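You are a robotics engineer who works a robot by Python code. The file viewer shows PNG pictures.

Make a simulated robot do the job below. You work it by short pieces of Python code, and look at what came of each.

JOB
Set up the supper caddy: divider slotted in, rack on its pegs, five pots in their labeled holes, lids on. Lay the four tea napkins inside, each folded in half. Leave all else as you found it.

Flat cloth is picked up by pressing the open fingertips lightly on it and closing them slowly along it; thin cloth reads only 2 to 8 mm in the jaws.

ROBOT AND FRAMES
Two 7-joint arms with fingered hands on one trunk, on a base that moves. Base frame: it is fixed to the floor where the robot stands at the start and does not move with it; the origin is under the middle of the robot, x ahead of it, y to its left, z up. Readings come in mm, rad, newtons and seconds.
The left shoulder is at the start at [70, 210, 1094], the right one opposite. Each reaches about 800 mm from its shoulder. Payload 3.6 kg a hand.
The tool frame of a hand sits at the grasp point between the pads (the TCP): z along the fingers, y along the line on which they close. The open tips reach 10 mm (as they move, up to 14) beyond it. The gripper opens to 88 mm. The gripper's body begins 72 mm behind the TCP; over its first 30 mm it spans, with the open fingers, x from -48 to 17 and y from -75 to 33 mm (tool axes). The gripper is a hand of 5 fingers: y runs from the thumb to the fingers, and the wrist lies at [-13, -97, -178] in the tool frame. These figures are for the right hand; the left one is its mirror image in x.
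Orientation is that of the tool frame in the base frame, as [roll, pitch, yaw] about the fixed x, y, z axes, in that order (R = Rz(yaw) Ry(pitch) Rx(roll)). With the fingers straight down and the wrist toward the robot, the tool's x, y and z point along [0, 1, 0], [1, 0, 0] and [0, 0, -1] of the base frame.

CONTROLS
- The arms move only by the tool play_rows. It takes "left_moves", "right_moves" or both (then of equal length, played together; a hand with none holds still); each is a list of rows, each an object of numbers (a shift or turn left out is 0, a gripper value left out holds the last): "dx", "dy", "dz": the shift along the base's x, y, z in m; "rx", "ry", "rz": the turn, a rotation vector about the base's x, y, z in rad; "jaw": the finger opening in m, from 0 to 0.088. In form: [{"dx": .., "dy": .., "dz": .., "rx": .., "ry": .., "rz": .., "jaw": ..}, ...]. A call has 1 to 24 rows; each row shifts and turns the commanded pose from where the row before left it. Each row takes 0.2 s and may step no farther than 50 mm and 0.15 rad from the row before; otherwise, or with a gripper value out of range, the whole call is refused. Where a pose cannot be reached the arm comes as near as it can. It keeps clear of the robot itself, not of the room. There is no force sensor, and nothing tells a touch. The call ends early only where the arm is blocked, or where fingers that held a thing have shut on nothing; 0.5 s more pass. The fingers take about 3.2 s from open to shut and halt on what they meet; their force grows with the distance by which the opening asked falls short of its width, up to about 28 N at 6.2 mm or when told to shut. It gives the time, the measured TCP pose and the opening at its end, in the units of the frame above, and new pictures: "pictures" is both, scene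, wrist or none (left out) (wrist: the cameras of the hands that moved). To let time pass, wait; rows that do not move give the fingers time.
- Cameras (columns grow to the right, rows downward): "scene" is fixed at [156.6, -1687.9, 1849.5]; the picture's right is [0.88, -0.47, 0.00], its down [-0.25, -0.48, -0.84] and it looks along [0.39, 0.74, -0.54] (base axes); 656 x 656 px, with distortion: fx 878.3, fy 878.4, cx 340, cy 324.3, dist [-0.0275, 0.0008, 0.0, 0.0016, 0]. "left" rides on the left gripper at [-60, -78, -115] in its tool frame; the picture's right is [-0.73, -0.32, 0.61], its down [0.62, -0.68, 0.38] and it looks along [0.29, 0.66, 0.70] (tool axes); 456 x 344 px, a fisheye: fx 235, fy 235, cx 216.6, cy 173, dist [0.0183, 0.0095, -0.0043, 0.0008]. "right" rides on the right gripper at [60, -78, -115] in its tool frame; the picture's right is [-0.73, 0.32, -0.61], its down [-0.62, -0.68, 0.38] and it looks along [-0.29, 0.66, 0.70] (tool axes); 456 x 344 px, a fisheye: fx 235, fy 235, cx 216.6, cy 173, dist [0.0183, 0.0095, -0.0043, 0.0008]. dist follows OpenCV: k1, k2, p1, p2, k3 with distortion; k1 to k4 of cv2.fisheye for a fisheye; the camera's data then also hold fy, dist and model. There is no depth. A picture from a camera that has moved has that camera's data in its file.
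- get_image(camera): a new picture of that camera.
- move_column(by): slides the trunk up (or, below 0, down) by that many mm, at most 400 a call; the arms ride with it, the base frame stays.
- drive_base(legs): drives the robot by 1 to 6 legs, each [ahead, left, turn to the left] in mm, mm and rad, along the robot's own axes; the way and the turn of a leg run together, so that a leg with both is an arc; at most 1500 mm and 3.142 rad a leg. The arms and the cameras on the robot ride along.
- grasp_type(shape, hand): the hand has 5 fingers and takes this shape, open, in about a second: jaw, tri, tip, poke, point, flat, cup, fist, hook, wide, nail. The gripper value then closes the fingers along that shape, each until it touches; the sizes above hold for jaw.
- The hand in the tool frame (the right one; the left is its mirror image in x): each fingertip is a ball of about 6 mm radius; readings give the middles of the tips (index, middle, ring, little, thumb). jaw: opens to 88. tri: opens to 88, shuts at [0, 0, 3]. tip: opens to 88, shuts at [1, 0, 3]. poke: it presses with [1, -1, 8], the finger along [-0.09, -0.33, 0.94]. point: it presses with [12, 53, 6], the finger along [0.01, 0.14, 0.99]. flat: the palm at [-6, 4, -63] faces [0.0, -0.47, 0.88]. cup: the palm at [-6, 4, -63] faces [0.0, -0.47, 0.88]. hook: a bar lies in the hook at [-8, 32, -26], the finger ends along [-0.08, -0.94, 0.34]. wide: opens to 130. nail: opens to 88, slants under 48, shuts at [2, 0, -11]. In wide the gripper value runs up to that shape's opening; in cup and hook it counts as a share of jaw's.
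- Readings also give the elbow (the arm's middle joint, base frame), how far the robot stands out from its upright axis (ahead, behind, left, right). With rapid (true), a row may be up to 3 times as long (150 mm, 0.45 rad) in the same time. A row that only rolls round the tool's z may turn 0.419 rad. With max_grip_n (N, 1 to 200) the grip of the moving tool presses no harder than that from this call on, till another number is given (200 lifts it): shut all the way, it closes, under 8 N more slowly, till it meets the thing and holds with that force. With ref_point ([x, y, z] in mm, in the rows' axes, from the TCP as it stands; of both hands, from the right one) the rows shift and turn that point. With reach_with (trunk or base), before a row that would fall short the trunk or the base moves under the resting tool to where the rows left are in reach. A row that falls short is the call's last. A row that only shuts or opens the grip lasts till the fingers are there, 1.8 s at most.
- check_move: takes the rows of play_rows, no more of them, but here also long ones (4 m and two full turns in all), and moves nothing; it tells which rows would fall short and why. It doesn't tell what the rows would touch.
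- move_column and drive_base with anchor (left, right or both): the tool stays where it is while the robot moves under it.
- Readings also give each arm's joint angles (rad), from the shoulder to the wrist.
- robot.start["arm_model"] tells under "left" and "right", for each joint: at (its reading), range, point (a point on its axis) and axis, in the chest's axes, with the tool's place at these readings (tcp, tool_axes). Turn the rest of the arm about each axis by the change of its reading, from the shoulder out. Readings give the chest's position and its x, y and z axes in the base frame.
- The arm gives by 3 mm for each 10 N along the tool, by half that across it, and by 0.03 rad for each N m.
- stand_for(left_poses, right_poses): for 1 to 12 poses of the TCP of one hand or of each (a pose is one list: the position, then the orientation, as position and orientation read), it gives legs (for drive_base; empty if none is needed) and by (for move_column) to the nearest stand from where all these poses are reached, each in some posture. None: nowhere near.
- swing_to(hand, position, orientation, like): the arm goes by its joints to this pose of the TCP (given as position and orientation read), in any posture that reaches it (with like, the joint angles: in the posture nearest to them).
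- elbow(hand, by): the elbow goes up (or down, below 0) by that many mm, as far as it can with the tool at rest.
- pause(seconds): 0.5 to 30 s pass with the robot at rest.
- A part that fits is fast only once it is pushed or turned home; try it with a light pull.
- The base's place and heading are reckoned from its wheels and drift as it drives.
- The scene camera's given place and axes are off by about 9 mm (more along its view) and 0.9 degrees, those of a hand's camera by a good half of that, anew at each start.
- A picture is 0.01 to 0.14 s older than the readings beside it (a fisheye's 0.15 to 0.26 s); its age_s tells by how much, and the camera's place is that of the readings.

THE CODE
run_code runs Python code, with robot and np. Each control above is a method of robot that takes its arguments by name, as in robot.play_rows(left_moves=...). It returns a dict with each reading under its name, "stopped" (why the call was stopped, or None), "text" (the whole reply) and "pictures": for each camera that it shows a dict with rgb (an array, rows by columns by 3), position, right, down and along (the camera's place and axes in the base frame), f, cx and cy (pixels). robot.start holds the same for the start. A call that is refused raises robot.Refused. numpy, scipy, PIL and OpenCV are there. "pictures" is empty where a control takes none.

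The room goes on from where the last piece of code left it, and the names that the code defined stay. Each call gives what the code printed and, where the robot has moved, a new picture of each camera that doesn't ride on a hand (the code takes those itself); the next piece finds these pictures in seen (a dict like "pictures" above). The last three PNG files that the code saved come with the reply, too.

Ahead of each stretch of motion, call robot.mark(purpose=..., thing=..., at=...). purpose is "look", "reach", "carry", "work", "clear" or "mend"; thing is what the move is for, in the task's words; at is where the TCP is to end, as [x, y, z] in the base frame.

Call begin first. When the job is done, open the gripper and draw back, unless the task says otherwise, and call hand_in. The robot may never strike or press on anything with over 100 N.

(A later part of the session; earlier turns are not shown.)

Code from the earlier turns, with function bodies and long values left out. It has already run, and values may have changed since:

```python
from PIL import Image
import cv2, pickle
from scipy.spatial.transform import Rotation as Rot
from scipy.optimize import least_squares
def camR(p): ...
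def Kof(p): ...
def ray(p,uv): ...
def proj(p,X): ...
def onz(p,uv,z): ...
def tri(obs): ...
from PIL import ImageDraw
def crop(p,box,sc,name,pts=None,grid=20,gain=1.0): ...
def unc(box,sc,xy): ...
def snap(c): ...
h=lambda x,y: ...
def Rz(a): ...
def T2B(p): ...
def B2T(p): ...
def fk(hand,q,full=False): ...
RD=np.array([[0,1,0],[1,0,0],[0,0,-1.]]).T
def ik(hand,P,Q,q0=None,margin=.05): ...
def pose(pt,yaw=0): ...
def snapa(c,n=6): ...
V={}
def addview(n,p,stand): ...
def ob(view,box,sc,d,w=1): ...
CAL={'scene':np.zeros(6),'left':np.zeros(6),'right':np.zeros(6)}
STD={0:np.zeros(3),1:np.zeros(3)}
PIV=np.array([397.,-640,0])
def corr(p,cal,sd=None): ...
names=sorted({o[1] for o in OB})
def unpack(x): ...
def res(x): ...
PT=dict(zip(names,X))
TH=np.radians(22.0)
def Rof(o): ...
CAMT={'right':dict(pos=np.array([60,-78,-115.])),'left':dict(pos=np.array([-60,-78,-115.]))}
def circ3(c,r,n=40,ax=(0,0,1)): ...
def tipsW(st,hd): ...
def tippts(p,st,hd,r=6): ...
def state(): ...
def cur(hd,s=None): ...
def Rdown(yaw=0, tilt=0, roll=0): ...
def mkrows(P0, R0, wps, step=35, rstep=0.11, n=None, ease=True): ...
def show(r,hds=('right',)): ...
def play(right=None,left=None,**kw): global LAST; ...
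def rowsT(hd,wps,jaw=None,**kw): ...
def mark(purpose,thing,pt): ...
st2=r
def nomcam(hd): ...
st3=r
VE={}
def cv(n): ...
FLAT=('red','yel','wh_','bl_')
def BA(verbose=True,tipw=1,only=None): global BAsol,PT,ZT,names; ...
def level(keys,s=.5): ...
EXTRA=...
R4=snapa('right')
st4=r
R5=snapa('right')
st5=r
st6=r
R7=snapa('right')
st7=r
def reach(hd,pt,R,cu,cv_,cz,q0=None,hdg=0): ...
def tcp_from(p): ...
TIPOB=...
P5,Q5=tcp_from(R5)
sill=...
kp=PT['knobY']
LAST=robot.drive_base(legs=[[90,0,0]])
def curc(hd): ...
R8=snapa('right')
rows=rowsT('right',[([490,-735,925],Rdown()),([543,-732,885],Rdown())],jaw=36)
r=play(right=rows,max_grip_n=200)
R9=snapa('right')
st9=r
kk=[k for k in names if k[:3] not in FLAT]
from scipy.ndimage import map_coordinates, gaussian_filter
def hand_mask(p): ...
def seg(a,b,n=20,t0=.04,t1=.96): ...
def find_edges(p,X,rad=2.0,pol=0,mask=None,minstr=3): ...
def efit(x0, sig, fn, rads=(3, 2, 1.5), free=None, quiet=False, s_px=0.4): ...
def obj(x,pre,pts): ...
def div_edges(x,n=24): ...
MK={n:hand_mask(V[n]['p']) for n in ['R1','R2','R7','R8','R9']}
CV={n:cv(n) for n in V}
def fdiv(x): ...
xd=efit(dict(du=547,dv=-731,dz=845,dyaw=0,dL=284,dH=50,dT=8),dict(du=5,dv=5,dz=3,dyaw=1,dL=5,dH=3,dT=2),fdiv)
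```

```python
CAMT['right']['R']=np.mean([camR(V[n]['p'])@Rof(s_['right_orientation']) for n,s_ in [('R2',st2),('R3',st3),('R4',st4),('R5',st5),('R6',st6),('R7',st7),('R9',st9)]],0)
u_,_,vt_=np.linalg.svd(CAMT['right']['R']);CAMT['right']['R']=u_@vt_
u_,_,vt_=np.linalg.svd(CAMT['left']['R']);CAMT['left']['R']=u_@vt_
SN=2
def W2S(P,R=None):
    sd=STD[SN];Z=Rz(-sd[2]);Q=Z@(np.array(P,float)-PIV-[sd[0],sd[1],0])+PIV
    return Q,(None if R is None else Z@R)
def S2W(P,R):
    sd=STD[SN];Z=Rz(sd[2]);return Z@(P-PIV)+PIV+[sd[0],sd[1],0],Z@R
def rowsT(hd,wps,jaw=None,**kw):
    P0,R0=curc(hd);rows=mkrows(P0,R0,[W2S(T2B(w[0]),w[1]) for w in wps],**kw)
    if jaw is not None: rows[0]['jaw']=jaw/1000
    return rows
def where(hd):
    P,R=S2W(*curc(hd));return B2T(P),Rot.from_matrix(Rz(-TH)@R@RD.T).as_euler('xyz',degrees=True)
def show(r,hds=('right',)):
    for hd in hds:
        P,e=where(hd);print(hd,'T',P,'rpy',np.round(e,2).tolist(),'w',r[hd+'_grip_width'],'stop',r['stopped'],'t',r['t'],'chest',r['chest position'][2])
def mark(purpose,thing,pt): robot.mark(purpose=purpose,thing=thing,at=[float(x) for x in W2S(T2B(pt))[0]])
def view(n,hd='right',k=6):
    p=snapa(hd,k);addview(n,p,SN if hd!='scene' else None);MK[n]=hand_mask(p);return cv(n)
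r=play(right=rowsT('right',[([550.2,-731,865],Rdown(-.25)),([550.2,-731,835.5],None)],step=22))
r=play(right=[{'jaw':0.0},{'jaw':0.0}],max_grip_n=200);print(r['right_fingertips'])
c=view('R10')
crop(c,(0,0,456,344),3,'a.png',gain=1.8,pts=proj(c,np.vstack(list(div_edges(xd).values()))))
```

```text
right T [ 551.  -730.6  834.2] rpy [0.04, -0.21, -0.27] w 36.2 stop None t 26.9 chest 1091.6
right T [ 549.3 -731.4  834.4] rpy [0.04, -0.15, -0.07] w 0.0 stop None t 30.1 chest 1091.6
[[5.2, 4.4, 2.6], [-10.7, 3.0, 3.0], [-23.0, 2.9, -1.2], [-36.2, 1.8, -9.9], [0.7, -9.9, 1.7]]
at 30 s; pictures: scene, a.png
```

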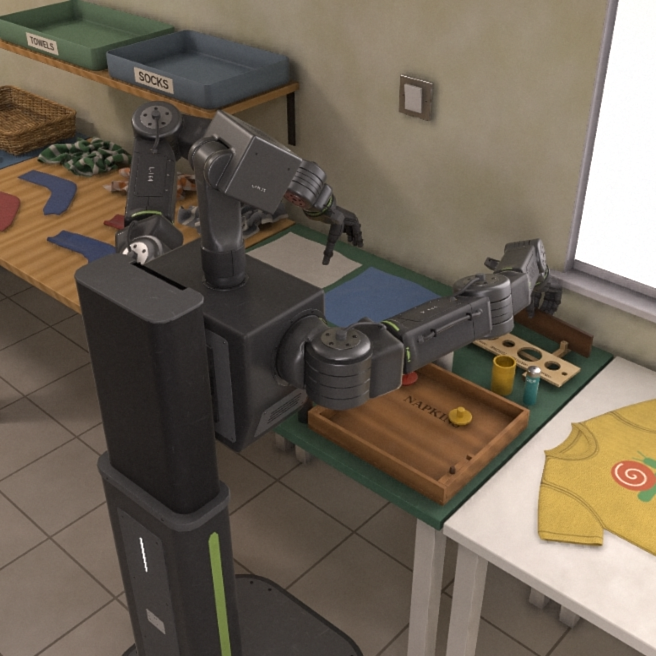

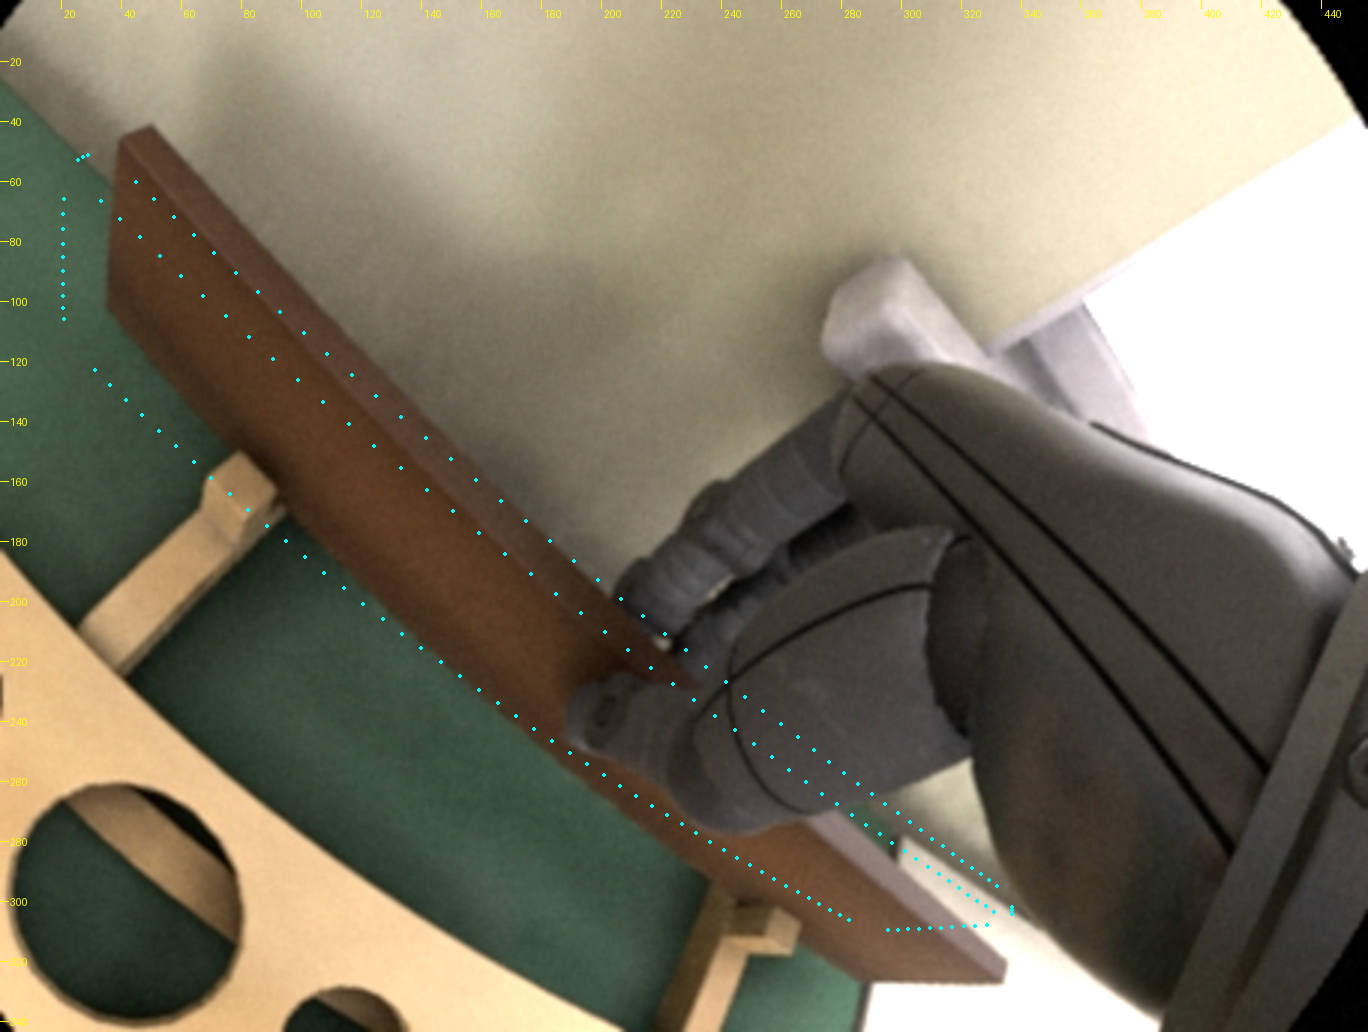

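```python
def div_corners(x):
    L,Hh,t=x['dL']/2,x['dH'],x['dT']/2
    return obj(x,'d',[(t,L,0),(-t,L,0),(-t,L,-Hh),(t,-L,0),(-t,-L,0),(-t,-L,-Hh)])
def pfit(x0,sig,fn,uv,s_px=.5):
    free=[k for k in sig if sig[k]>0]
    def res(v):
        y=dict(x0);y.update(zip(free,v));return np.r_[(fn(y)-uv).ravel()/s_px,[(y[k]-x0[k])/sig[k] for k in free]]
    sol=least_squares(res,[x0[k] for k in free]);x=dict(x0);x.update(zip(free,sol.x))
    print({k:round(float(x[k]),2) for k in free},(fn(x)-uv).round(1).tolist());return x
c=cv('R10')
x=dict(xd,droll=0,dpitch=0)
x=pfit(x,dict(du=10,dv=10,dz=3,dyaw=10,droll=2,dpitch=10),lambda y:proj(c,div_corners(y)),unc((0,0),3,[(152,124),(119,139),(106,307),(1008,963),(1003,983),(867,983)]))
def fd1(c,m,ks=('tf','tn','bn','ln','rn','lt')):
    return lambda x:[(c,e,0,m,k) for k,e in div_edges(x).items() if k in ks]
xd10=efit(x,dict(du=5,dv=5,dz=3,dyaw=3,droll=2,dpitch=5),fd1(c,MK['R10']))
S2=view('S2','scene')
crop(S2,(430,275,610,415),6,'a.png',gain=1.3)
```

```text
{'du': 545.72, 'dv': -734.11, 'dz': 846.48, 'dyaw': -6.37, 'droll': 0.24, 'dpitch': -1.7} [[0.4, -0.0], [-0.4, -0.3], [0.3, 0.7], [1.1, -0.7], [0.9, 1.0], [-2.4, -0.7]]
du=546.28(0.28) dv=-732.75(0.82) dz=845.54(0.26) dyaw=-6.63(0.15) droll=0.01(0.28) dpitch=-1.48(0.16)
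tf:12 -0.04/0.12 | tn:21 -0.01/0.19 | bn:27 -0.04/0.35 | ln:5 0.13/0.05 | rn:9 -0.01/0.09 | lt:3 0.14/0.03
at 30 s; pictures: a.png
```

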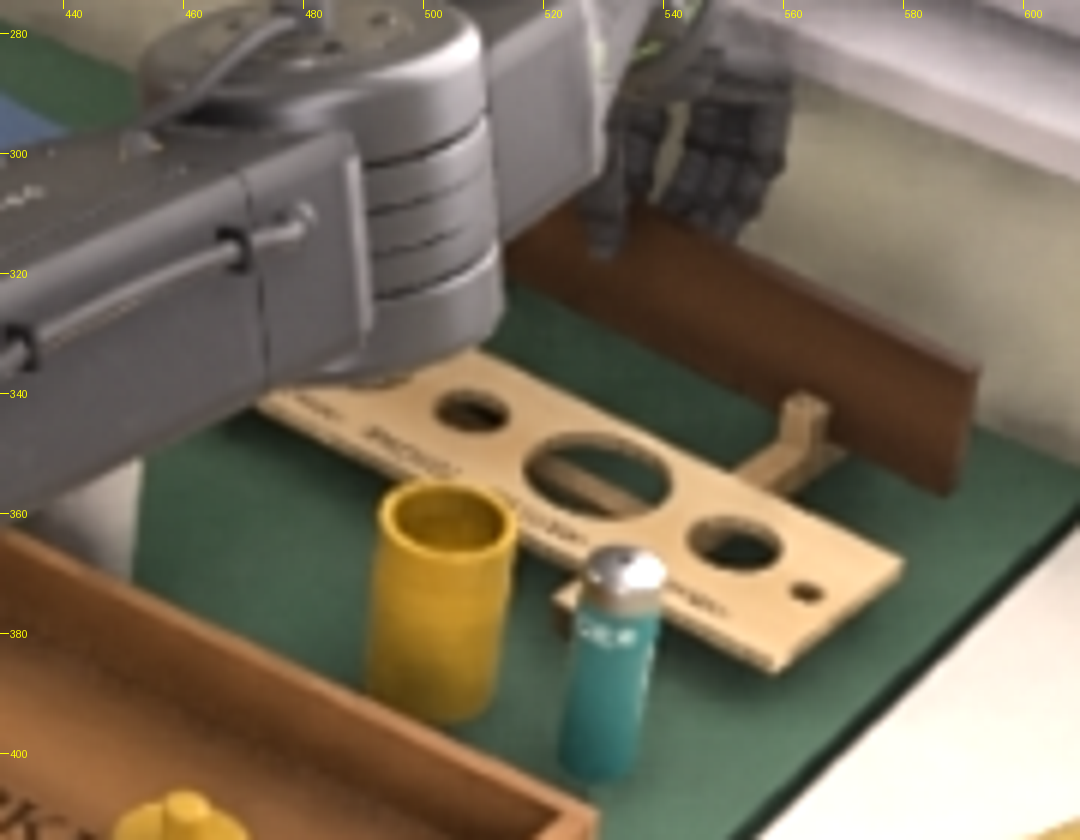

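```python
def tcpW(p): return tcp_from(dict(p,**{k:V_[k] for k in ()})) if False else None
def tcpv(n):
    v=V[n];P,R=tcp_from(v['p']);sd=STD[v['stand']];Z=Rz(sd[2]);return Z@(P-PIV)+PIV+[sd[0],sd[1],0],Z@R
def xpose(x,pre): return T2B([x[pre+'u'],x[pre+'v'],x[pre+'z']]),Rz(TH)@Rot.from_euler('xyz',[x.get(pre+'roll',0),x.get(pre+'pitch',0),x[pre+'yaw']],degrees=True).as_matrix()
def setpose(x,pre,P,R):
    y=dict(x);y[pre+'u'],y[pre+'v'],y[pre+'z']=B2T(P);y[pre+'roll'],y[pre+'pitch'],y[pre+'yaw']=Rot.from_matrix(Rz(-TH)@R).as_euler('xyz',degrees=True);return y
def inhand(x,pre,n):
    P,R=tcpv(n);Q,S=xpose(x,pre);return R.T@(Q-P),R.T@S
def carried(x,pre,G,n):
    P,R=tcpv(n);return setpose(x,pre,P+R@G[0],R@G[1])
def hand_for(G,pt,rpy=(0,0,0)):
    S=Rz(TH)@Rot.from_euler('xyz',rpy,degrees=True).as_matrix();R=S@G[1].T
    return B2T(T2B(pt)-R@G[0]),R
G=inhand(xd10,'d','R10')
mark('carry','divider',[100,-728,826])
r=play(right=[{'dz':.006},{'dz':.012},{'dz':.016},{'dz':.012}])
c=view('R11');x=carried(xd10,'d',G,'R11')
xd11=efit(x,dict(du=5,dv=5,dz=3,dyaw=3,droll=2,dpitch=5),fd1(c,MK['R11']),rads=(5,3,2,1.5));print({k:round(x[k],2) for k in x})
crop(c,(0,0,456,344),2.5,'a.png',gain=1.8,pts=proj(c,np.vstack(list(div_edges(xd11).values()))))
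```

```text
right T [ 549.1 -731.2  880.8] rpy [-0.03, -0.16, -0.17] w 0.6 stop None t 31.6 chest 1091.6
du=546.21(0.30) dv=-731.78(0.79) dz=892.07(0.23) dyaw=-8.93(0.15) droll=-0.91(0.28) dpitch=-1.09(0.16)
tf:11 -0.12/0.11 | tn:22 0.03/0.43 | bn:40 0.02/0.33 | ln:7 -0.04/0.54 | rn:10 0.09/0.10 | lt:3 0.03/0.01
{'du': np.float64(546.07), 'dv': np.float64(-732.53), 'dz': np.float64(891.93), 'dyaw': np.float64(-6.74), 'dL': np.float64(286.34), 'dH': np.float64(52.84), 'dT': np.float64(7.94), 'droll': np.float64(-0.05), 'dpitch': np.float64(-1.5)}
at 32 s; pictures: scene, a.png
```

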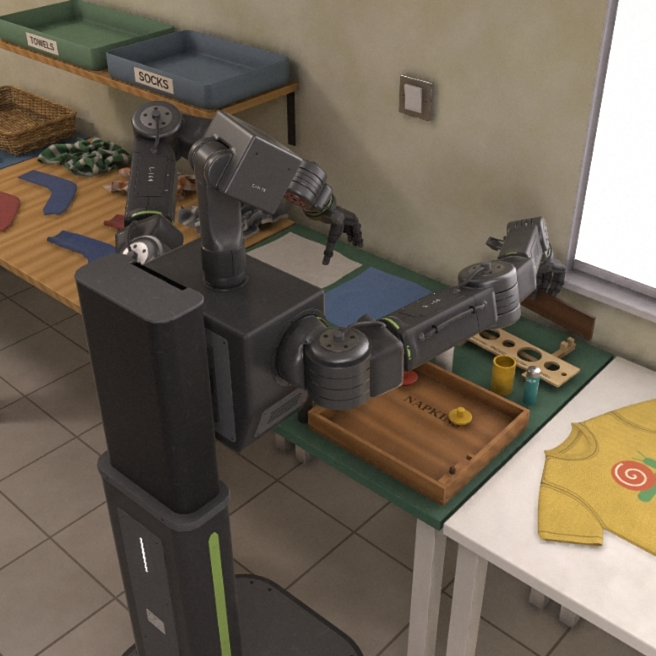

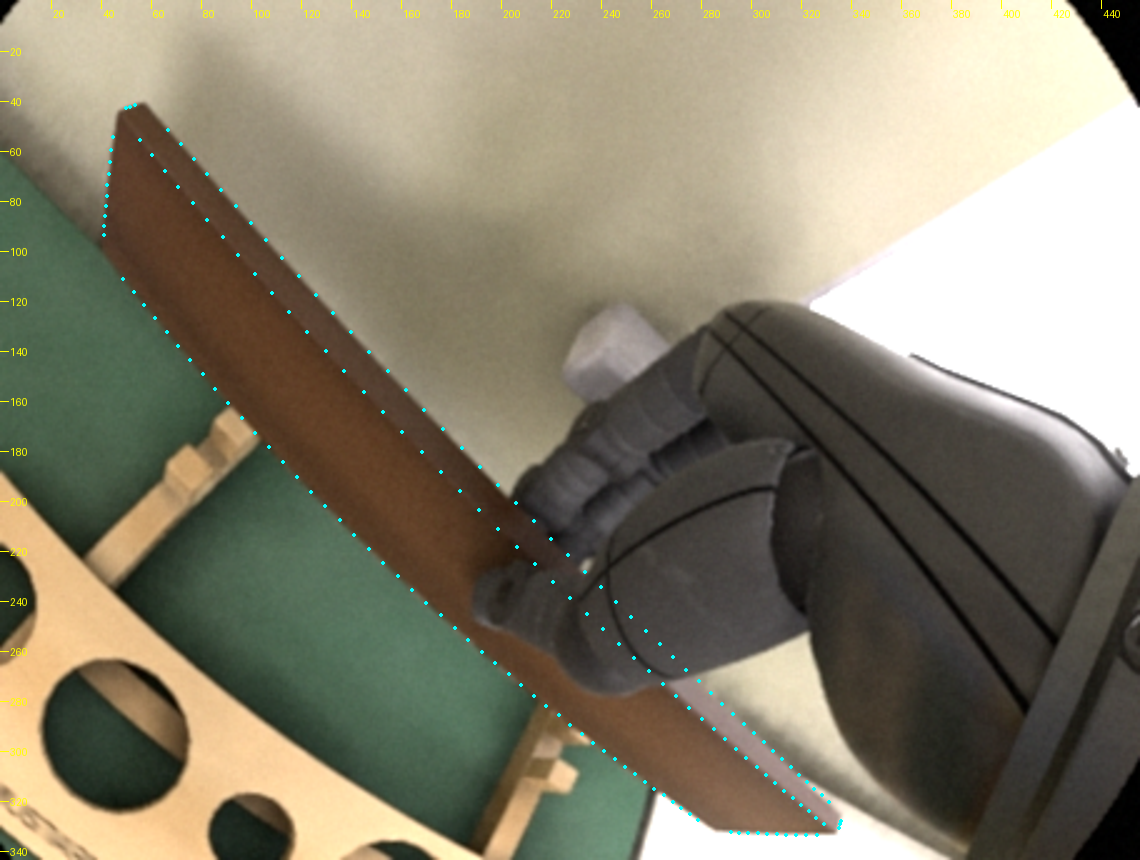

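```python
G=inhand(xd11,'d','R11')
pt,Rh=hand_for(G,[255,-728,935],(0,0,-.2));print(pt)
r=play(right=rowsT('right',[([525,-731,915],None),([440,-730,930],Rh),(pt,Rh)],step=40))
LAST=robot.drive_base(legs=[[-150,0,0]]);print(LAST['robot x, y, heading'],LAST['stopped'])
STD[3]=STD[2]*0;SN=3;show(LAST)
c=view('R12');x=carried(xd11,'d',G,'R12')
xd12=efit(x,dict(du=5,dv=5,dz=3,dyaw=3,droll=2,dpitch=5),fd1(c,MK['R12']),rads=(5,3,2,1.5));print({k:round(float(x[k]),2) for k in x})
kk=[k for k in names if k[:3] not in FLAT and k[:2] in('c_','sl','pe','kn','po','sa')]
crop(c,(0,0,456,344),3,'a.png',gain=1.5,pts=proj(c,np.array([PT[k] for k in kk])))
```

```text
[ 257.6 -726.8  923.6]
right T [ 257.4 -727.2  923.9] rpy [1.16, 1.07, 8.71] w 0.6 stop None t 34.1 chest 1091.3
[339.5, -666.6, 0.388] None
right T [ 106.4 -725.2  923.5] rpy [1.05, 0.94, 8.84] w 0.6 stop None t 36.1 chest 1091.3
du=104.32(0.17) dv=-726.68(0.66) dz=934.49(0.22) dyaw=0.50(0.12) droll=1.12(0.20) dpitch=0.98(0.13)
tf:31 -0.60/0.30 | tn:29 0.35/0.18 | bn:47 0.07/0.23 | ln:10 -0.04/0.19 | rn:10 0.17/0.08 | lt:3 0.06/0.01
{'du': 103.81, 'dv': -726.44, 'dz': 934.91, 'dyaw': 0.07, 'dL': 286.34, 'dH': 52.84, 'dT': 7.94, 'droll': -0.0, 'dpitch': 0.16}
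at 36 s; pictures: scene, a.png
```

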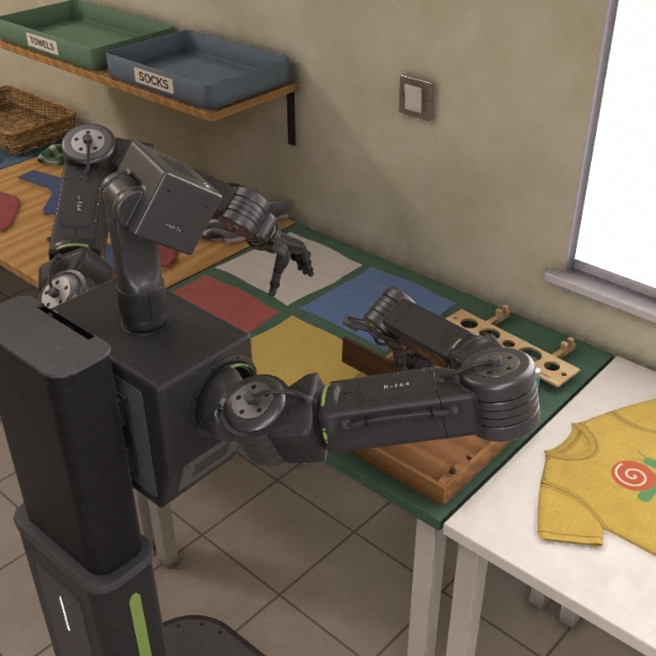

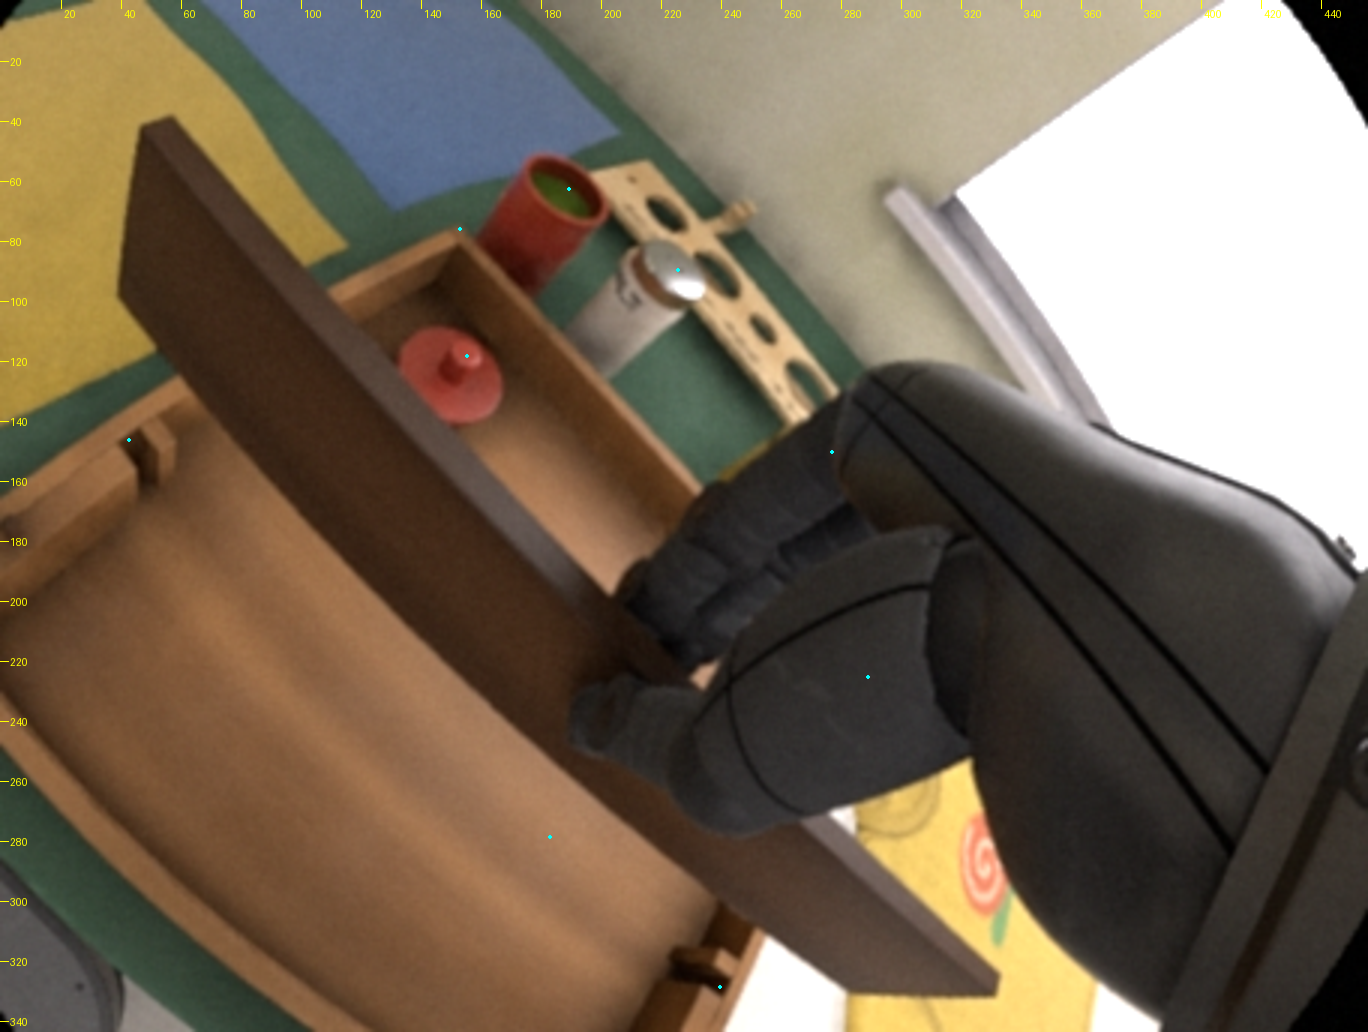

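```python
ob('R12',(0,0),3,dict(c_fl=(459,226),knobR=(466,356),potR=(567,187),salt=(675,269),bl_fr=(624,133),bl_nr=(395,211),yel_fr=(350,246),slotL=(129,437),slotR=(720,987)))
BA(only=('c_','slot'))
def tile(items,name,cols=None):
    ims=[]
    for it in items:
        crop(it[0],it[1],it[2],'/tmp/t.png',pts=it[3] if len(it)>3 else None,grid=10,gain=it[4] if len(it)>4 else 1.4);ims.append(Image.open('/tmp/t.png').copy())
    cols=cols or len(ims);w=max(i.width for i in ims);hh=max(i.height for i in ims)
    o=Image.new('RGB',(w*cols,hh*((len(ims)+cols-1)//cols)))
    for k,i in enumerate(ims): o.paste(i,((k%cols)*w,(k//cols)*hh))
    o.save(name)
def cad_edges(x):
    L,W,t,g=x['cL']/2,x['cW']/2,x['ct'],x['cg'];Li=L-t;Lg=Li-g;s0,s1=x['cs']-x['csw']/2,x['cs']+x['csw']/2;s2=s1+x['crib'];F=-x['cD'];zl=x['czl']
    e={}
    e['of']=seg((W,L,0),(W,-L,0),30);e['if']=seg((W-t,Li,0),(W-t,-Li,0),30);e['on']=seg((-W,L,0),(-W,-L,0),30);e['in']=seg((-W+t,Li,0),(-W+t,-Li,0),30)
    for sd,k in((1,'L'),(-1,'R')):
        e['o'+k]=seg((-W,sd*L,0),(W,sd*L,0),30);e['i'+k]=seg((s2,sd*Li,0),(W-t,sd*Li,0),20,.1,.95)
        e['g'+k]=seg((-W+t,sd*Lg,zl),(s0,sd*Lg,zl),12,.08,.92)
        e['s0'+k]=seg((s0,sd*Lg,zl),(s0,sd*Li,zl),4,.25,.75);e['s1'+k]=seg((s1,sd*Lg,zl),(s1,sd*Li,zl),4,.25,.75)
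        e['se'+k]=seg((s0,sd*Li,0),(s1,sd*Li,0),3,.35,.65)
        e['v0'+k]=seg((s0,sd*Lg,zl),(s0,sd*Lg,F),6,.2,.8);e['v1'+k]=seg((s1,sd*Lg,zl),(s1,sd*Lg,F),6,.2,.8);e['v2'+k]=seg((s2,sd*Lg,zl),(s2,sd*Lg,F),6,.2,.8)
        e['fb'+k]=seg((s0,sd*Lg,F),(s1,sd*Lg,F),3,.3,.7)
    return {k:obj(x,'c',v) for k,v in e.items()}
xc=dict(cu=143.5,cv=-729.5,cz=817.5,cyaw=-.3,cL=304,cW=268,ct=8,cg=14,cs=-45,csw=10,crib=6,cD=32,czl=0)
E=np.vstack(list(cad_edges(xc).values()))
tile([(cv('R12'),(0,115,75,190),9,proj(cv('R12'),E)),(cv('R12'),(195,269,270,344),9,proj(cv('R12'),E)),(cv('R3'),(55,15,130,90),9,proj(cv('R3'),E)),(cv('R1'),(25,260,100,335),9,proj(cv('R1'),E))],'a.png',2)
```

```text
[ -5.6  -2.4  13.8  17.    4.8   5.4  -5.6   7.3   5.3   1.7   1.1   2.2   3.   -1.4  13.6   2.2  -1.4   0.9  -9.1  13.5   6.8   2.3   0.1  -0.9  -0.1   0.2  -1.8 778.3] 0.812316817082756
[3.9 3.  4.7 1.6 2.5 1.8 1.1 1.2 1.5 2.6 2.7 2.4 0.5 0.6 1.1 2.1 2.  2.  2.3 2.7 3.  1.2 2.  2.6 0.9 1.9 3.1 1.4]
{'L0': [0.2, -0.3, 0.2, 0.8, -0.5, 0.1], 'R0': [-0.1, -0.0, -0.6, -0.9, 2.2, -0.3], 'L1': [-0.3, 3.4, -0.3, -0.2, 0.6, 0.1], 'R1': [-1.3, -0.1, -2.6, -0.0, 0.4, -1.3], 'R2': [0.7, 0.1, 0.2, 1.0, -1.3, 0.6], 'R3': [0.8, 0.9, 0.0, 0.1, -1.3, 0.0], 'R4': [0.5, 0.0, 0.1, 0.7, -2.8, -0.1], 'R5': [-0.4, 0.4, -0.1, 0.5, 0.5, -0.1], 'R6': [0.5, 0.3, 0.3, 1.3, -1.3, -0.2], 'R7': [0.0, -0.5, 0.0, -1.5, 2.6, 1.0], 'R8': [-0.1, -0.0, 0.5, 0.3, -0.8, 0.9], 'R9': [-0.1, 0.2, -0.1, 0.3, 1.0, -0.5], 'R12': [0.0, -0.0, -0.0, -0.0, -0.2, 0.0]}
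c_fl [ 279.3 -579.9  817.5] L1(-0.3,0.6) R1(-0.4,-0.5) S0(-0.0,-0.5) R2(0.2,0.1) R3(0.1,-0.8) R7(-0.2,0.6) R4(1.9,1.7) R6(0.2,0.1) R12(-0.1,0.4)
c_fr [ 277.  -883.   817.3] R1(0.0,0.2) S0(-0.1,-0.2) R6(0.0,-0.0)
c_nl [   9.9 -577.   817.7] R3(0.0,0.2) S0(-0.2,-0.2)
slotL [  99.7 -586.6  817.3] R3(0.1,-0.0) S0(0.1,-0.5) R4(-0.0,0.1) R12(-0.2,0.1)
slotR [  97.2 -869.6  817.8] R1(0.2,0.2) S0(-0.5,-0.1) R12(-0.0,-0.2)
[[0.1, -0.7], [-0.2, -2.6], [1.4, -1.7], [0.6, 0.3], [-0.2, -1.9], [-1.1, -0.3], [2.2, -2.3], [-0.3, -0.2], [0.6, -1.3], [-0.8, -4.3], [-1.3, -1.6], [-0.5, -1.7], [1.1, -0.2], [-2.5, -0.1], [-0.6, 1.5]]
at 36 s; pictures: t.png, a.png
```

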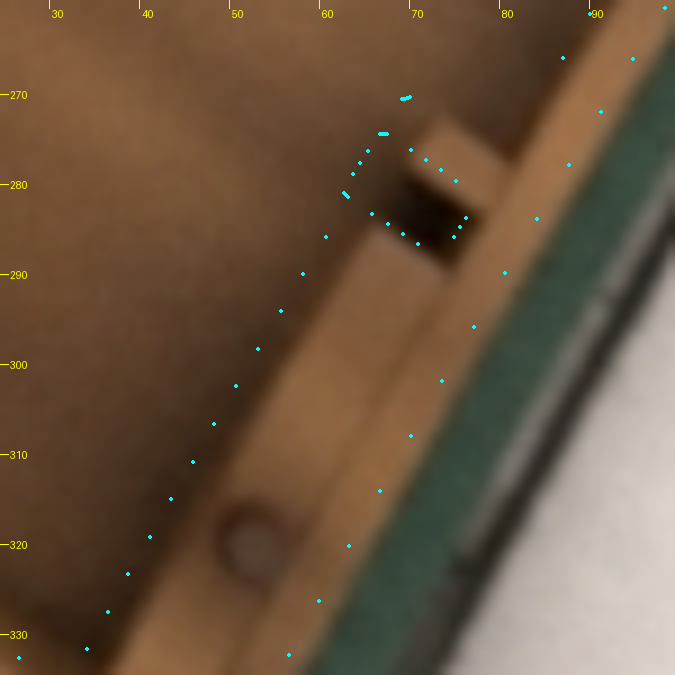

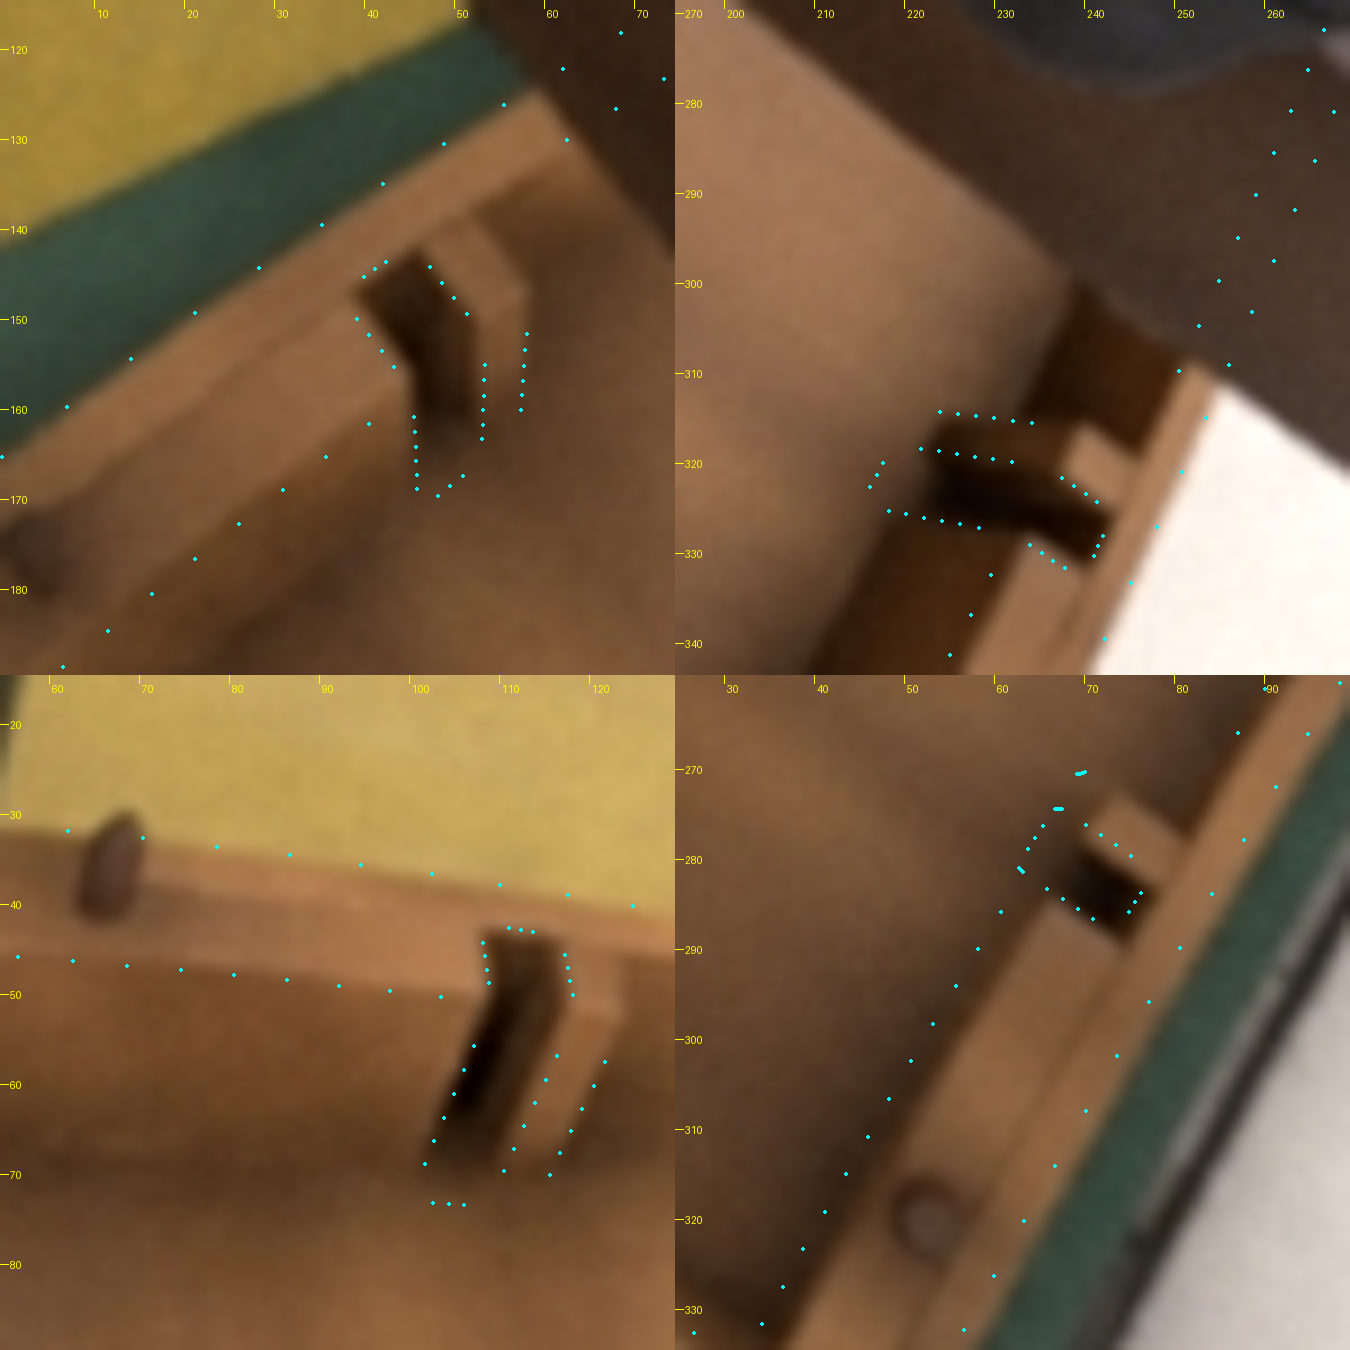

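```python
def crop(p,box,sc,name,pts=None,grid=20,gain=1.0):
    a=np.clip(p['rgb'].astype(float)*gain,0,255).astype(np.uint8)
    im=Image.fromarray(a).crop(box); im=im.resize((int(im.width*sc),int(im.height*sc)),Image.BICUBIC)
    d=ImageDraw.Draw(im)
    if grid:
        for u in range((box[0]//grid+1)*grid,box[2],grid):
            x=(u+.5-box[0])*sc; d.line([(x,0),(x,8)],fill=(255,255,0)); d.text((x+2,8),str(u),fill=(255,255,0))
        for v in range((box[1]//grid+1)*grid,box[3],grid):
            y=(v+.5-box[1])*sc; d.line([(0,y),(8,y)],fill=(255,255,0)); d.text((10,y-5),str(v),fill=(255,255,0))
    if pts is not None:
        for q in pts:
            x=(q[0]+.5-box[0])*sc;y=(q[1]+.5-box[1])*sc
            if abs(x)<1e4 and abs(y)<1e4: d.ellipse([x-1.5,y-1.5,x+1.5,y+1.5],fill=(0,255,255))
    if name: im.save(name)
    return im
def tile(items,name,cols=None):
    ims=[crop(it[0],it[1],it[2],None,pts=it[3] if len(it)>3 else None,grid=10,gain=it[4] if len(it)>4 else 1.4) for it in items]
    cols=cols or len(ims);w=max(i.width for i in ims);hh=max(i.height for i in ims)
    o=Image.new('RGB',(w*cols,hh*((len(ims)+cols-1)//cols)))
    for k,i in enumerate(ims): o.paste(i,((k%cols)*w,(k//cols)*hh))
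    o.save(name)
def hand_mask(p):
    a=cv2.GaussianBlur(p['rgb'].astype(np.float32),(0,0),1);mx=a.max(2);mn=a.min(2)
    m=((mx-mn)<0.13*mx+3)&(mx<125)
    m=cv2.morphologyEx(m.astype(np.uint8),cv2.MORPH_OPEN,np.ones((7,7),np.uint8))
    n,lab=cv2.connectedComponents(m);seed=(260,400) if p['cam']=='right' else (260,50)
    ids=set(np.unique(lab[200:300,250:420] if p['cam']=='right' else lab[200:300,20:180]))-{0}
    return cv2.dilate(np.isin(lab,list(ids)).astype(np.uint8),np.ones((9,9),np.uint8))>0
for n in V:
    if V[n]['cam']!='scene': MK[n]=hand_mask(V[n]['p'])
def polymask(p,X,grow=3):
    m=np.zeros(p['rgb'].shape[:2],np.uint8);cv2.fillPoly(m,[proj(p,X).round().astype(np.int32)],1)
    return cv2.dilate(m,np.ones((2*grow+1,2*grow+1),np.uint8))>0
def divmask(p,x):
    L,Hh,t=x['dL']/2,x['dH'],x['dT']/2
    X=np.vstack([seg((t,L,0),(t,-L,0),20,0,1),[(-t,-L,0)],seg((-t,-L,-Hh),(-t,L,-Hh),20,0,1),[(-t,L,0)]])
    return polymask(p,obj(x,'d',X))
AX=['x','y','z','a','b','c'];SC=np.array([1,1,1,.001,.001,.001])
def camx(x,n):
    v=V[n];d=np.array([x.get(n+k,0)+x.get(v['cam']+k,0) for k in AX])*SC
    sd=None
    if v['stand'] is not None: sd=STD[v['stand']]+np.array([x.get('st%d%s'%(v['stand'],k),0) for k in 'xyc'])*[1,1,.001]
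    return corr(v['p'],CAL[v['cam']]+d,sd)
CE={'R1':['of','if','oR','iR','gR','s0R','s1R','seR','in'],'R2':['of','if','oL','iL','on','in','oR','gR'],
'R3':['on','in','oL','iL','gL','s0L','s1L','seL','v0L','v1L','of','if','oR','iR'],'R4':['on','in','oL','iL','gL','s1L','v0L','v1L','of','if','oR','iR'],
'R6':['oL','iL','of','if','oR','iR'],'R7':['of','if','oL','iL','oR','iR'],
'R12':['of','if','oL','iL','gL','s0L','s1L','seL','v0L','v1L','on','in','oR','gR','s0R','s1R','seR','v0R','v1R']}
MK['R12']|=divmask(cv('R12'),xd12)
DE={'R9':['tf','tn','bn','ln','rn'],'R8':['tf','bn','ln'],'R7':['tf','bn','ln'],'R2':['tf','bn','ln','rn'],'R1':['tf','bn','ln','rn']}
def fall(x):
    e=cad_edges(x);o=[];C={n:camx(x,n) for n in set(CE)|set(DE)}
    for n,ks in CE.items(): o+=[(C[n],e[k],0,MK[n],n+k) for k in ks]
    e=div_edges(x)
    for n,ks in DE.items(): o+=[(C[n],e[k],0,MK[n],n+'d'+k) for k in ks]
    return o
x0=dict(xc);x0.update(xd);x0.update(cL=303,cg=13,cD=28,cs=-45.5,ct=7.5,cW=267)
sig=dict(cu=3,cv=3,cz=2,cyaw=1,cL=3,cW=3,ct=1,cg=2,cs=3,csw=1.5,du=3,dv=3,dz=2,dyaw=1,dL=3,dH=2,dT=1)
for n in set(CE)|set(DE):
    for k,s_,m_ in zip(AX,[.6,.6,.6,1.5,1.5,1.5],VE.get(n,np.zeros(6))/SC): x0[n+k]=m_*(1 if n=='R1' else .5);sig[n+k]=s_*(2 if n=='R1' else 1)
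for k,s_ in zip(AX,[1,1,1.5,3,3,3]): x0['right'+k]=0;sig['right'+k]=s_
for sn in(2,3):
    for k,s_ in zip('xyc',[2,2,3]): x0['st%d%s'%(sn,k)]=0;sig['st%d%s'%(sn,k)]=s_
import time;t0=time.time()
xa=efit(x0,sig,fall,rads=(2.5,1.5,1.2));print(time.time()-t0)
```

```text
cu=144.54(0.85) cv=-732.26(0.83) cz=817.35(1.06) cyaw=-0.21(0.14) cL=305.16(0.91) cW=270.22(0.80) ct=8.36(0.05) cg=11.70(0.11) cs=-46.29(0.18) csw=9.05(0.12) du=549.86(1.50) dv=-734.22(1.24) dz=845.84(1.12) dyaw=-0.19(0.18) dL=285.50(0.90) dH=52.74(0.20) dT=7.78(0.10) R9x=0.08(0.53) R9y=0.03(0.53) R9z=-0.21(0.53) R9a=1.03(1.61) R9b=1.86(1.77) R9c=0.68(1.54) R2x=0.08(0.45) R2y=0.65(0.55) R2z=-0.55(0.48) R2a=0.20(1.04) R2b=-3.96(1.23) R2c=-1.03(1.03) R8x=-0.19(0.52) R8y=-0.01(0.52) R8z=0.41(0.56) R8a=0.32(1.29) R8b=-0.01(1.35) R8c=-1.27(1.57) R1x=-2.57(0.79) R1y=1.18(0.68) R1z=-0.72(0.60) R1a=-5.06(1.24) R1b=-1.76(1.73) R1c=-1.95(1.16) R6x=0.02(0.42) R6y=0.33(0.46) R6z=0.01(0.43) R6a=1.10(1.38) R6b=-0.96(1.38) R6c=-1.11(1.16) R3x=0.88(0.42) R3y=0.29(0.45) R3z=1.41(0.37) R3a=0.36(1.08) R3b=-0.24(1.07) R3c=2.34(1.39) R7x=-0.05(0.44) R7y=-0.80(0.61) R7z=0.09(0.40) R7a=-0.82(1.10) R7b=1.63(1.20) R7c=1.51(1.03) R4x=0.44(0.43) R4y=0.00(0.44) R4z=-0.07(0.36) R4a=0.51(1.05) R4b=-1.26(1.05) R4c=0.62(1.12) R12x=0.14(0.53) R12y=0.02(0.56) R12z=-0.21(0.50) R12a=-1.24(1.50) R12b=-0.78(1.49) R12c=-0.09(1.26) rightx=-0.09(0.78) righty=0.78(0.90) rightz=-0.25(1.00) righta=-0.48(1.60) rightb=-2.83(1.38) rightc=1.35(1.81) st2x=0.37(1.14) st2y=0.47(1.54) st2c=-0.70(1.72) st3x=-0.61(0.82) st3y=-1.32(1.02) st3c=0.13(1.66)
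R1of:30 -0.04/0.09 | R1if:30 0.10/0.09 | R1oR:28 0.12/0.10 | R1iR:20 -0.20/0.12 | R1gR:11 0.03/0.19 | R1s0R:4 0.30/0.03 | R1s1R:4 -0.28/0.02 | R1seR:3 -0.11/0.02 | R1in:5 -0.20/0.21 | R2of:26 -0.15/0.08 | R2if:26 0.01/0.08 | R2oL:15 0.09/0.06 | R2iL:18 0.08/0.11 | R2on:- | R2in:11 0.27/0.16 | R2oR:14 -0.04/0.14 | R2gR:9 -0.17/0.11 | R3on:24 -0.22/0.24 | R3in:25 0.08/0.18 | R3oL:28 0.01/0.13 | R3iL:20 -0.04/0.10 | R3gL:12 -0.20/0.18 | R3s0L:4 -0.17/0.05 | R3s1L:4 -0.25/0.04 | R3seL:3 0.11/0.02 | R3v0L:6 0.03/0.07 | R3v1L:6 0.06/0.05 | R3of:13 0.15/0.22 | R3if:14 0.05/0.28 | R3oR:16 0.43/0.05 | R3iR:17 -0.19/0.14 | R4on:13 -0.25/0.38 | R4in:21 0.32/0.25 | R4oL:18 0.08/0.15 | R4iL:20 -0.11/0.15 | R4gL:3 -0.19/0.07 | R4s1L:4 -0.08/0.06 | R4v0L:6 -0.15/0.06 | R4v1L:6 -0.08/0.11 | R4of:11 0.35/0.10 | R4if:16 -0.11/0.31 | R4oR:9 0.47/0.10 | R4iR:10 -0.27/0.05 | R6oL:7 0.10/0.15 | R6iL:10 -0.08/0.07 | R6of:18 -0.05/0.17 | R6if:19 0.12/0.15 | R6oR:5 0.57/0.10 | R6iR:7 -0.25/0.02 | R7of:25 -0.24/0.14 | R7if:24 0.16/0.16 | R7oL:5 -0.05/0.04 | R7iL:6 0.00/0.06 | R7oR:7 0.30/0.09 | R7iR:9 -0.20/0.03 | R12of:17 -0.10/0.11 | R12if:17 0.10/0.12 | R12oL:15 -0.02/0.06 | R12iL:9 -0.02/0.12 | R12gL:6 -0.14/0.08 | R12s0L:4 -0.14/0.03 | R12s1L:4 -0.05/0.11 | R12seL:3 0.16/0.03 | R12v0L:6 -0.19/0.08 | R12v1L:6 -0.10/0.08 | R12on:12 -0.67/0.11 | R12in:14 0.74/0.12 | R12oR:4 0.31/0.04 | R12gR:2 -0.10/0.03 | R12s0R:4 0.20/0.06 | R12s1R:4 -0.17/0.14 | R12seR:3 -0.21/0.01 | R12v0R:6 0.14/0.17 | R12v1R:6 -0.13/0.19 | R9dtf:33 -0.00/0.19 | R9dtn:34 -0.01/0.29 | R9dbn:28 0.12/0.24 | R9dln:10 0.00/0.12 | R9drn:10 -0.02/0.15 | R8dtf:36 0.03/0.10 | R8dbn:35 -0.03/0.27 | R8dln:10 0.02/0.09 | R7dtf:44 0.05/0.27 | R7dbn:34 -0.02/0.20 | R7dln:10 -0.02/0.08 | R2dtf:48 0.13/0.09 | R2dbn:45 -0.13/0.24 | R2dln:10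 -0.01/0.04 | R2drn:10 0.06/0.10 | R1dtf:47 -0.12/0.30 | R1dbn:44 0.13/0.26 | R1dln:10 0.06/0.09 | R1drn:10 -0.16/0.20
6.788833141326904
at 36 s; pictures: none, as the robot has not moved
```

```python
def absorb(x):
    for c_ in CAL:
        CAL[c_]=CAL[c_]+np.array([x.pop(c_+k,0) for k in AX])*SC
    for sn in STD: STD[sn]=STD[sn]+np.array([x.pop('st%d%s'%(sn,k),0) for k in 'xyc'])*[1,1,.001]
    for n in V:
        if n+'x' in x: VE[n]=np.array([x.pop(n+k,0) for k in AX])*SC
absorb(xa)
xc={k:v for k,v in xa.items() if k[0]=='c'};xc['csw']=9.3
xd12.update(dL=285.5,dH=52.5,dT=8.1)
c=cv('R12');MH=hand_mask(c)
xd12=efit(xd12,dict(du=5,dv=5,dz=3,dyaw=3,droll=2,dpitch=5),fd1(c,MH),rads=(3,2,1.5))
G=inhand(xd12,'d','R12');print(G[0],Rot.from_matrix(G[1].T@RD.T).as_euler('xyz',degrees=True))
su=xc['cu']+xc['cs']
pt,Rh=hand_for(G,[su,xc['cv'],xc['cz']+52.5+6],(0,0,xc['cyaw']));print(pt)
r=play(right=rowsT('right',[(pt,Rh)],step=22))
c=view('R13');cl=view('L2','left')
x=carried(xd12,'d',G,'R13')
xd13=efit(x,dict(du=5,dv=5,dz=3,dyaw=3,droll=2,dpitch=5),fd1(c,MK['R13']),rads=(3,2,1.5));print({k:round(float(x[k]),2) for k in x})
E=np.vstack(list(cad_edges(xc).values())+list(div_edges(xd13).values()))
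tile([(c,(0,60,85,145),8,proj(c,E),1.7),(c,(240,259,325,344),8,proj(c,E),1.7),(cl,(371,110,456,195),8,proj(cl,E),1.5),(cl,(371,180,456,265),8,proj(cl,E),1.5)],'a.png',2)
```

```text
du=102.78(0.18) dv=-727.98(0.68) dz=934.89(0.24) dyaw=0.30(0.12) droll=0.73(0.21) dpitch=0.99(0.13)
tf:35 -0.75/0.36 | tn:35 0.36/0.19 | bn:47 0.10/0.24 | ln:10 -0.01/0.18 | rn:10 0.22/0.11 | lt:3 0.20/0.01
[ -0.7  -2.6 -11.3] [0.2 0.1 8.4]
[ 100.7 -731.1  864.5]
right T [ 100.9 -730.8  864.6] rpy [0.24, 0.09, 8.37] w 0.6 stop None t 38.2 chest 1091.3
du=98.69(0.18) dv=-731.15(0.69) dz=875.35(0.25) dyaw=-0.17(0.13) droll=-0.14(0.20) dpitch=0.44(0.13)
tf:34 -0.49/0.46 | tn:36 0.27/0.21 | bn:48 0.09/0.31 | ln:10 -0.03/0.22 | rn:10 0.16/0.15 | lt:3 0.16/0.01
{'du': 98.49, 'dv': -731.94, 'dz': 875.94, 'dyaw': -0.07, 'dL': 285.5, 'dH': 52.5, 'dT': 8.1, 'droll': 0.06, 'dpitch': 0.03}
at 38 s; pictures: scene, a.png
```

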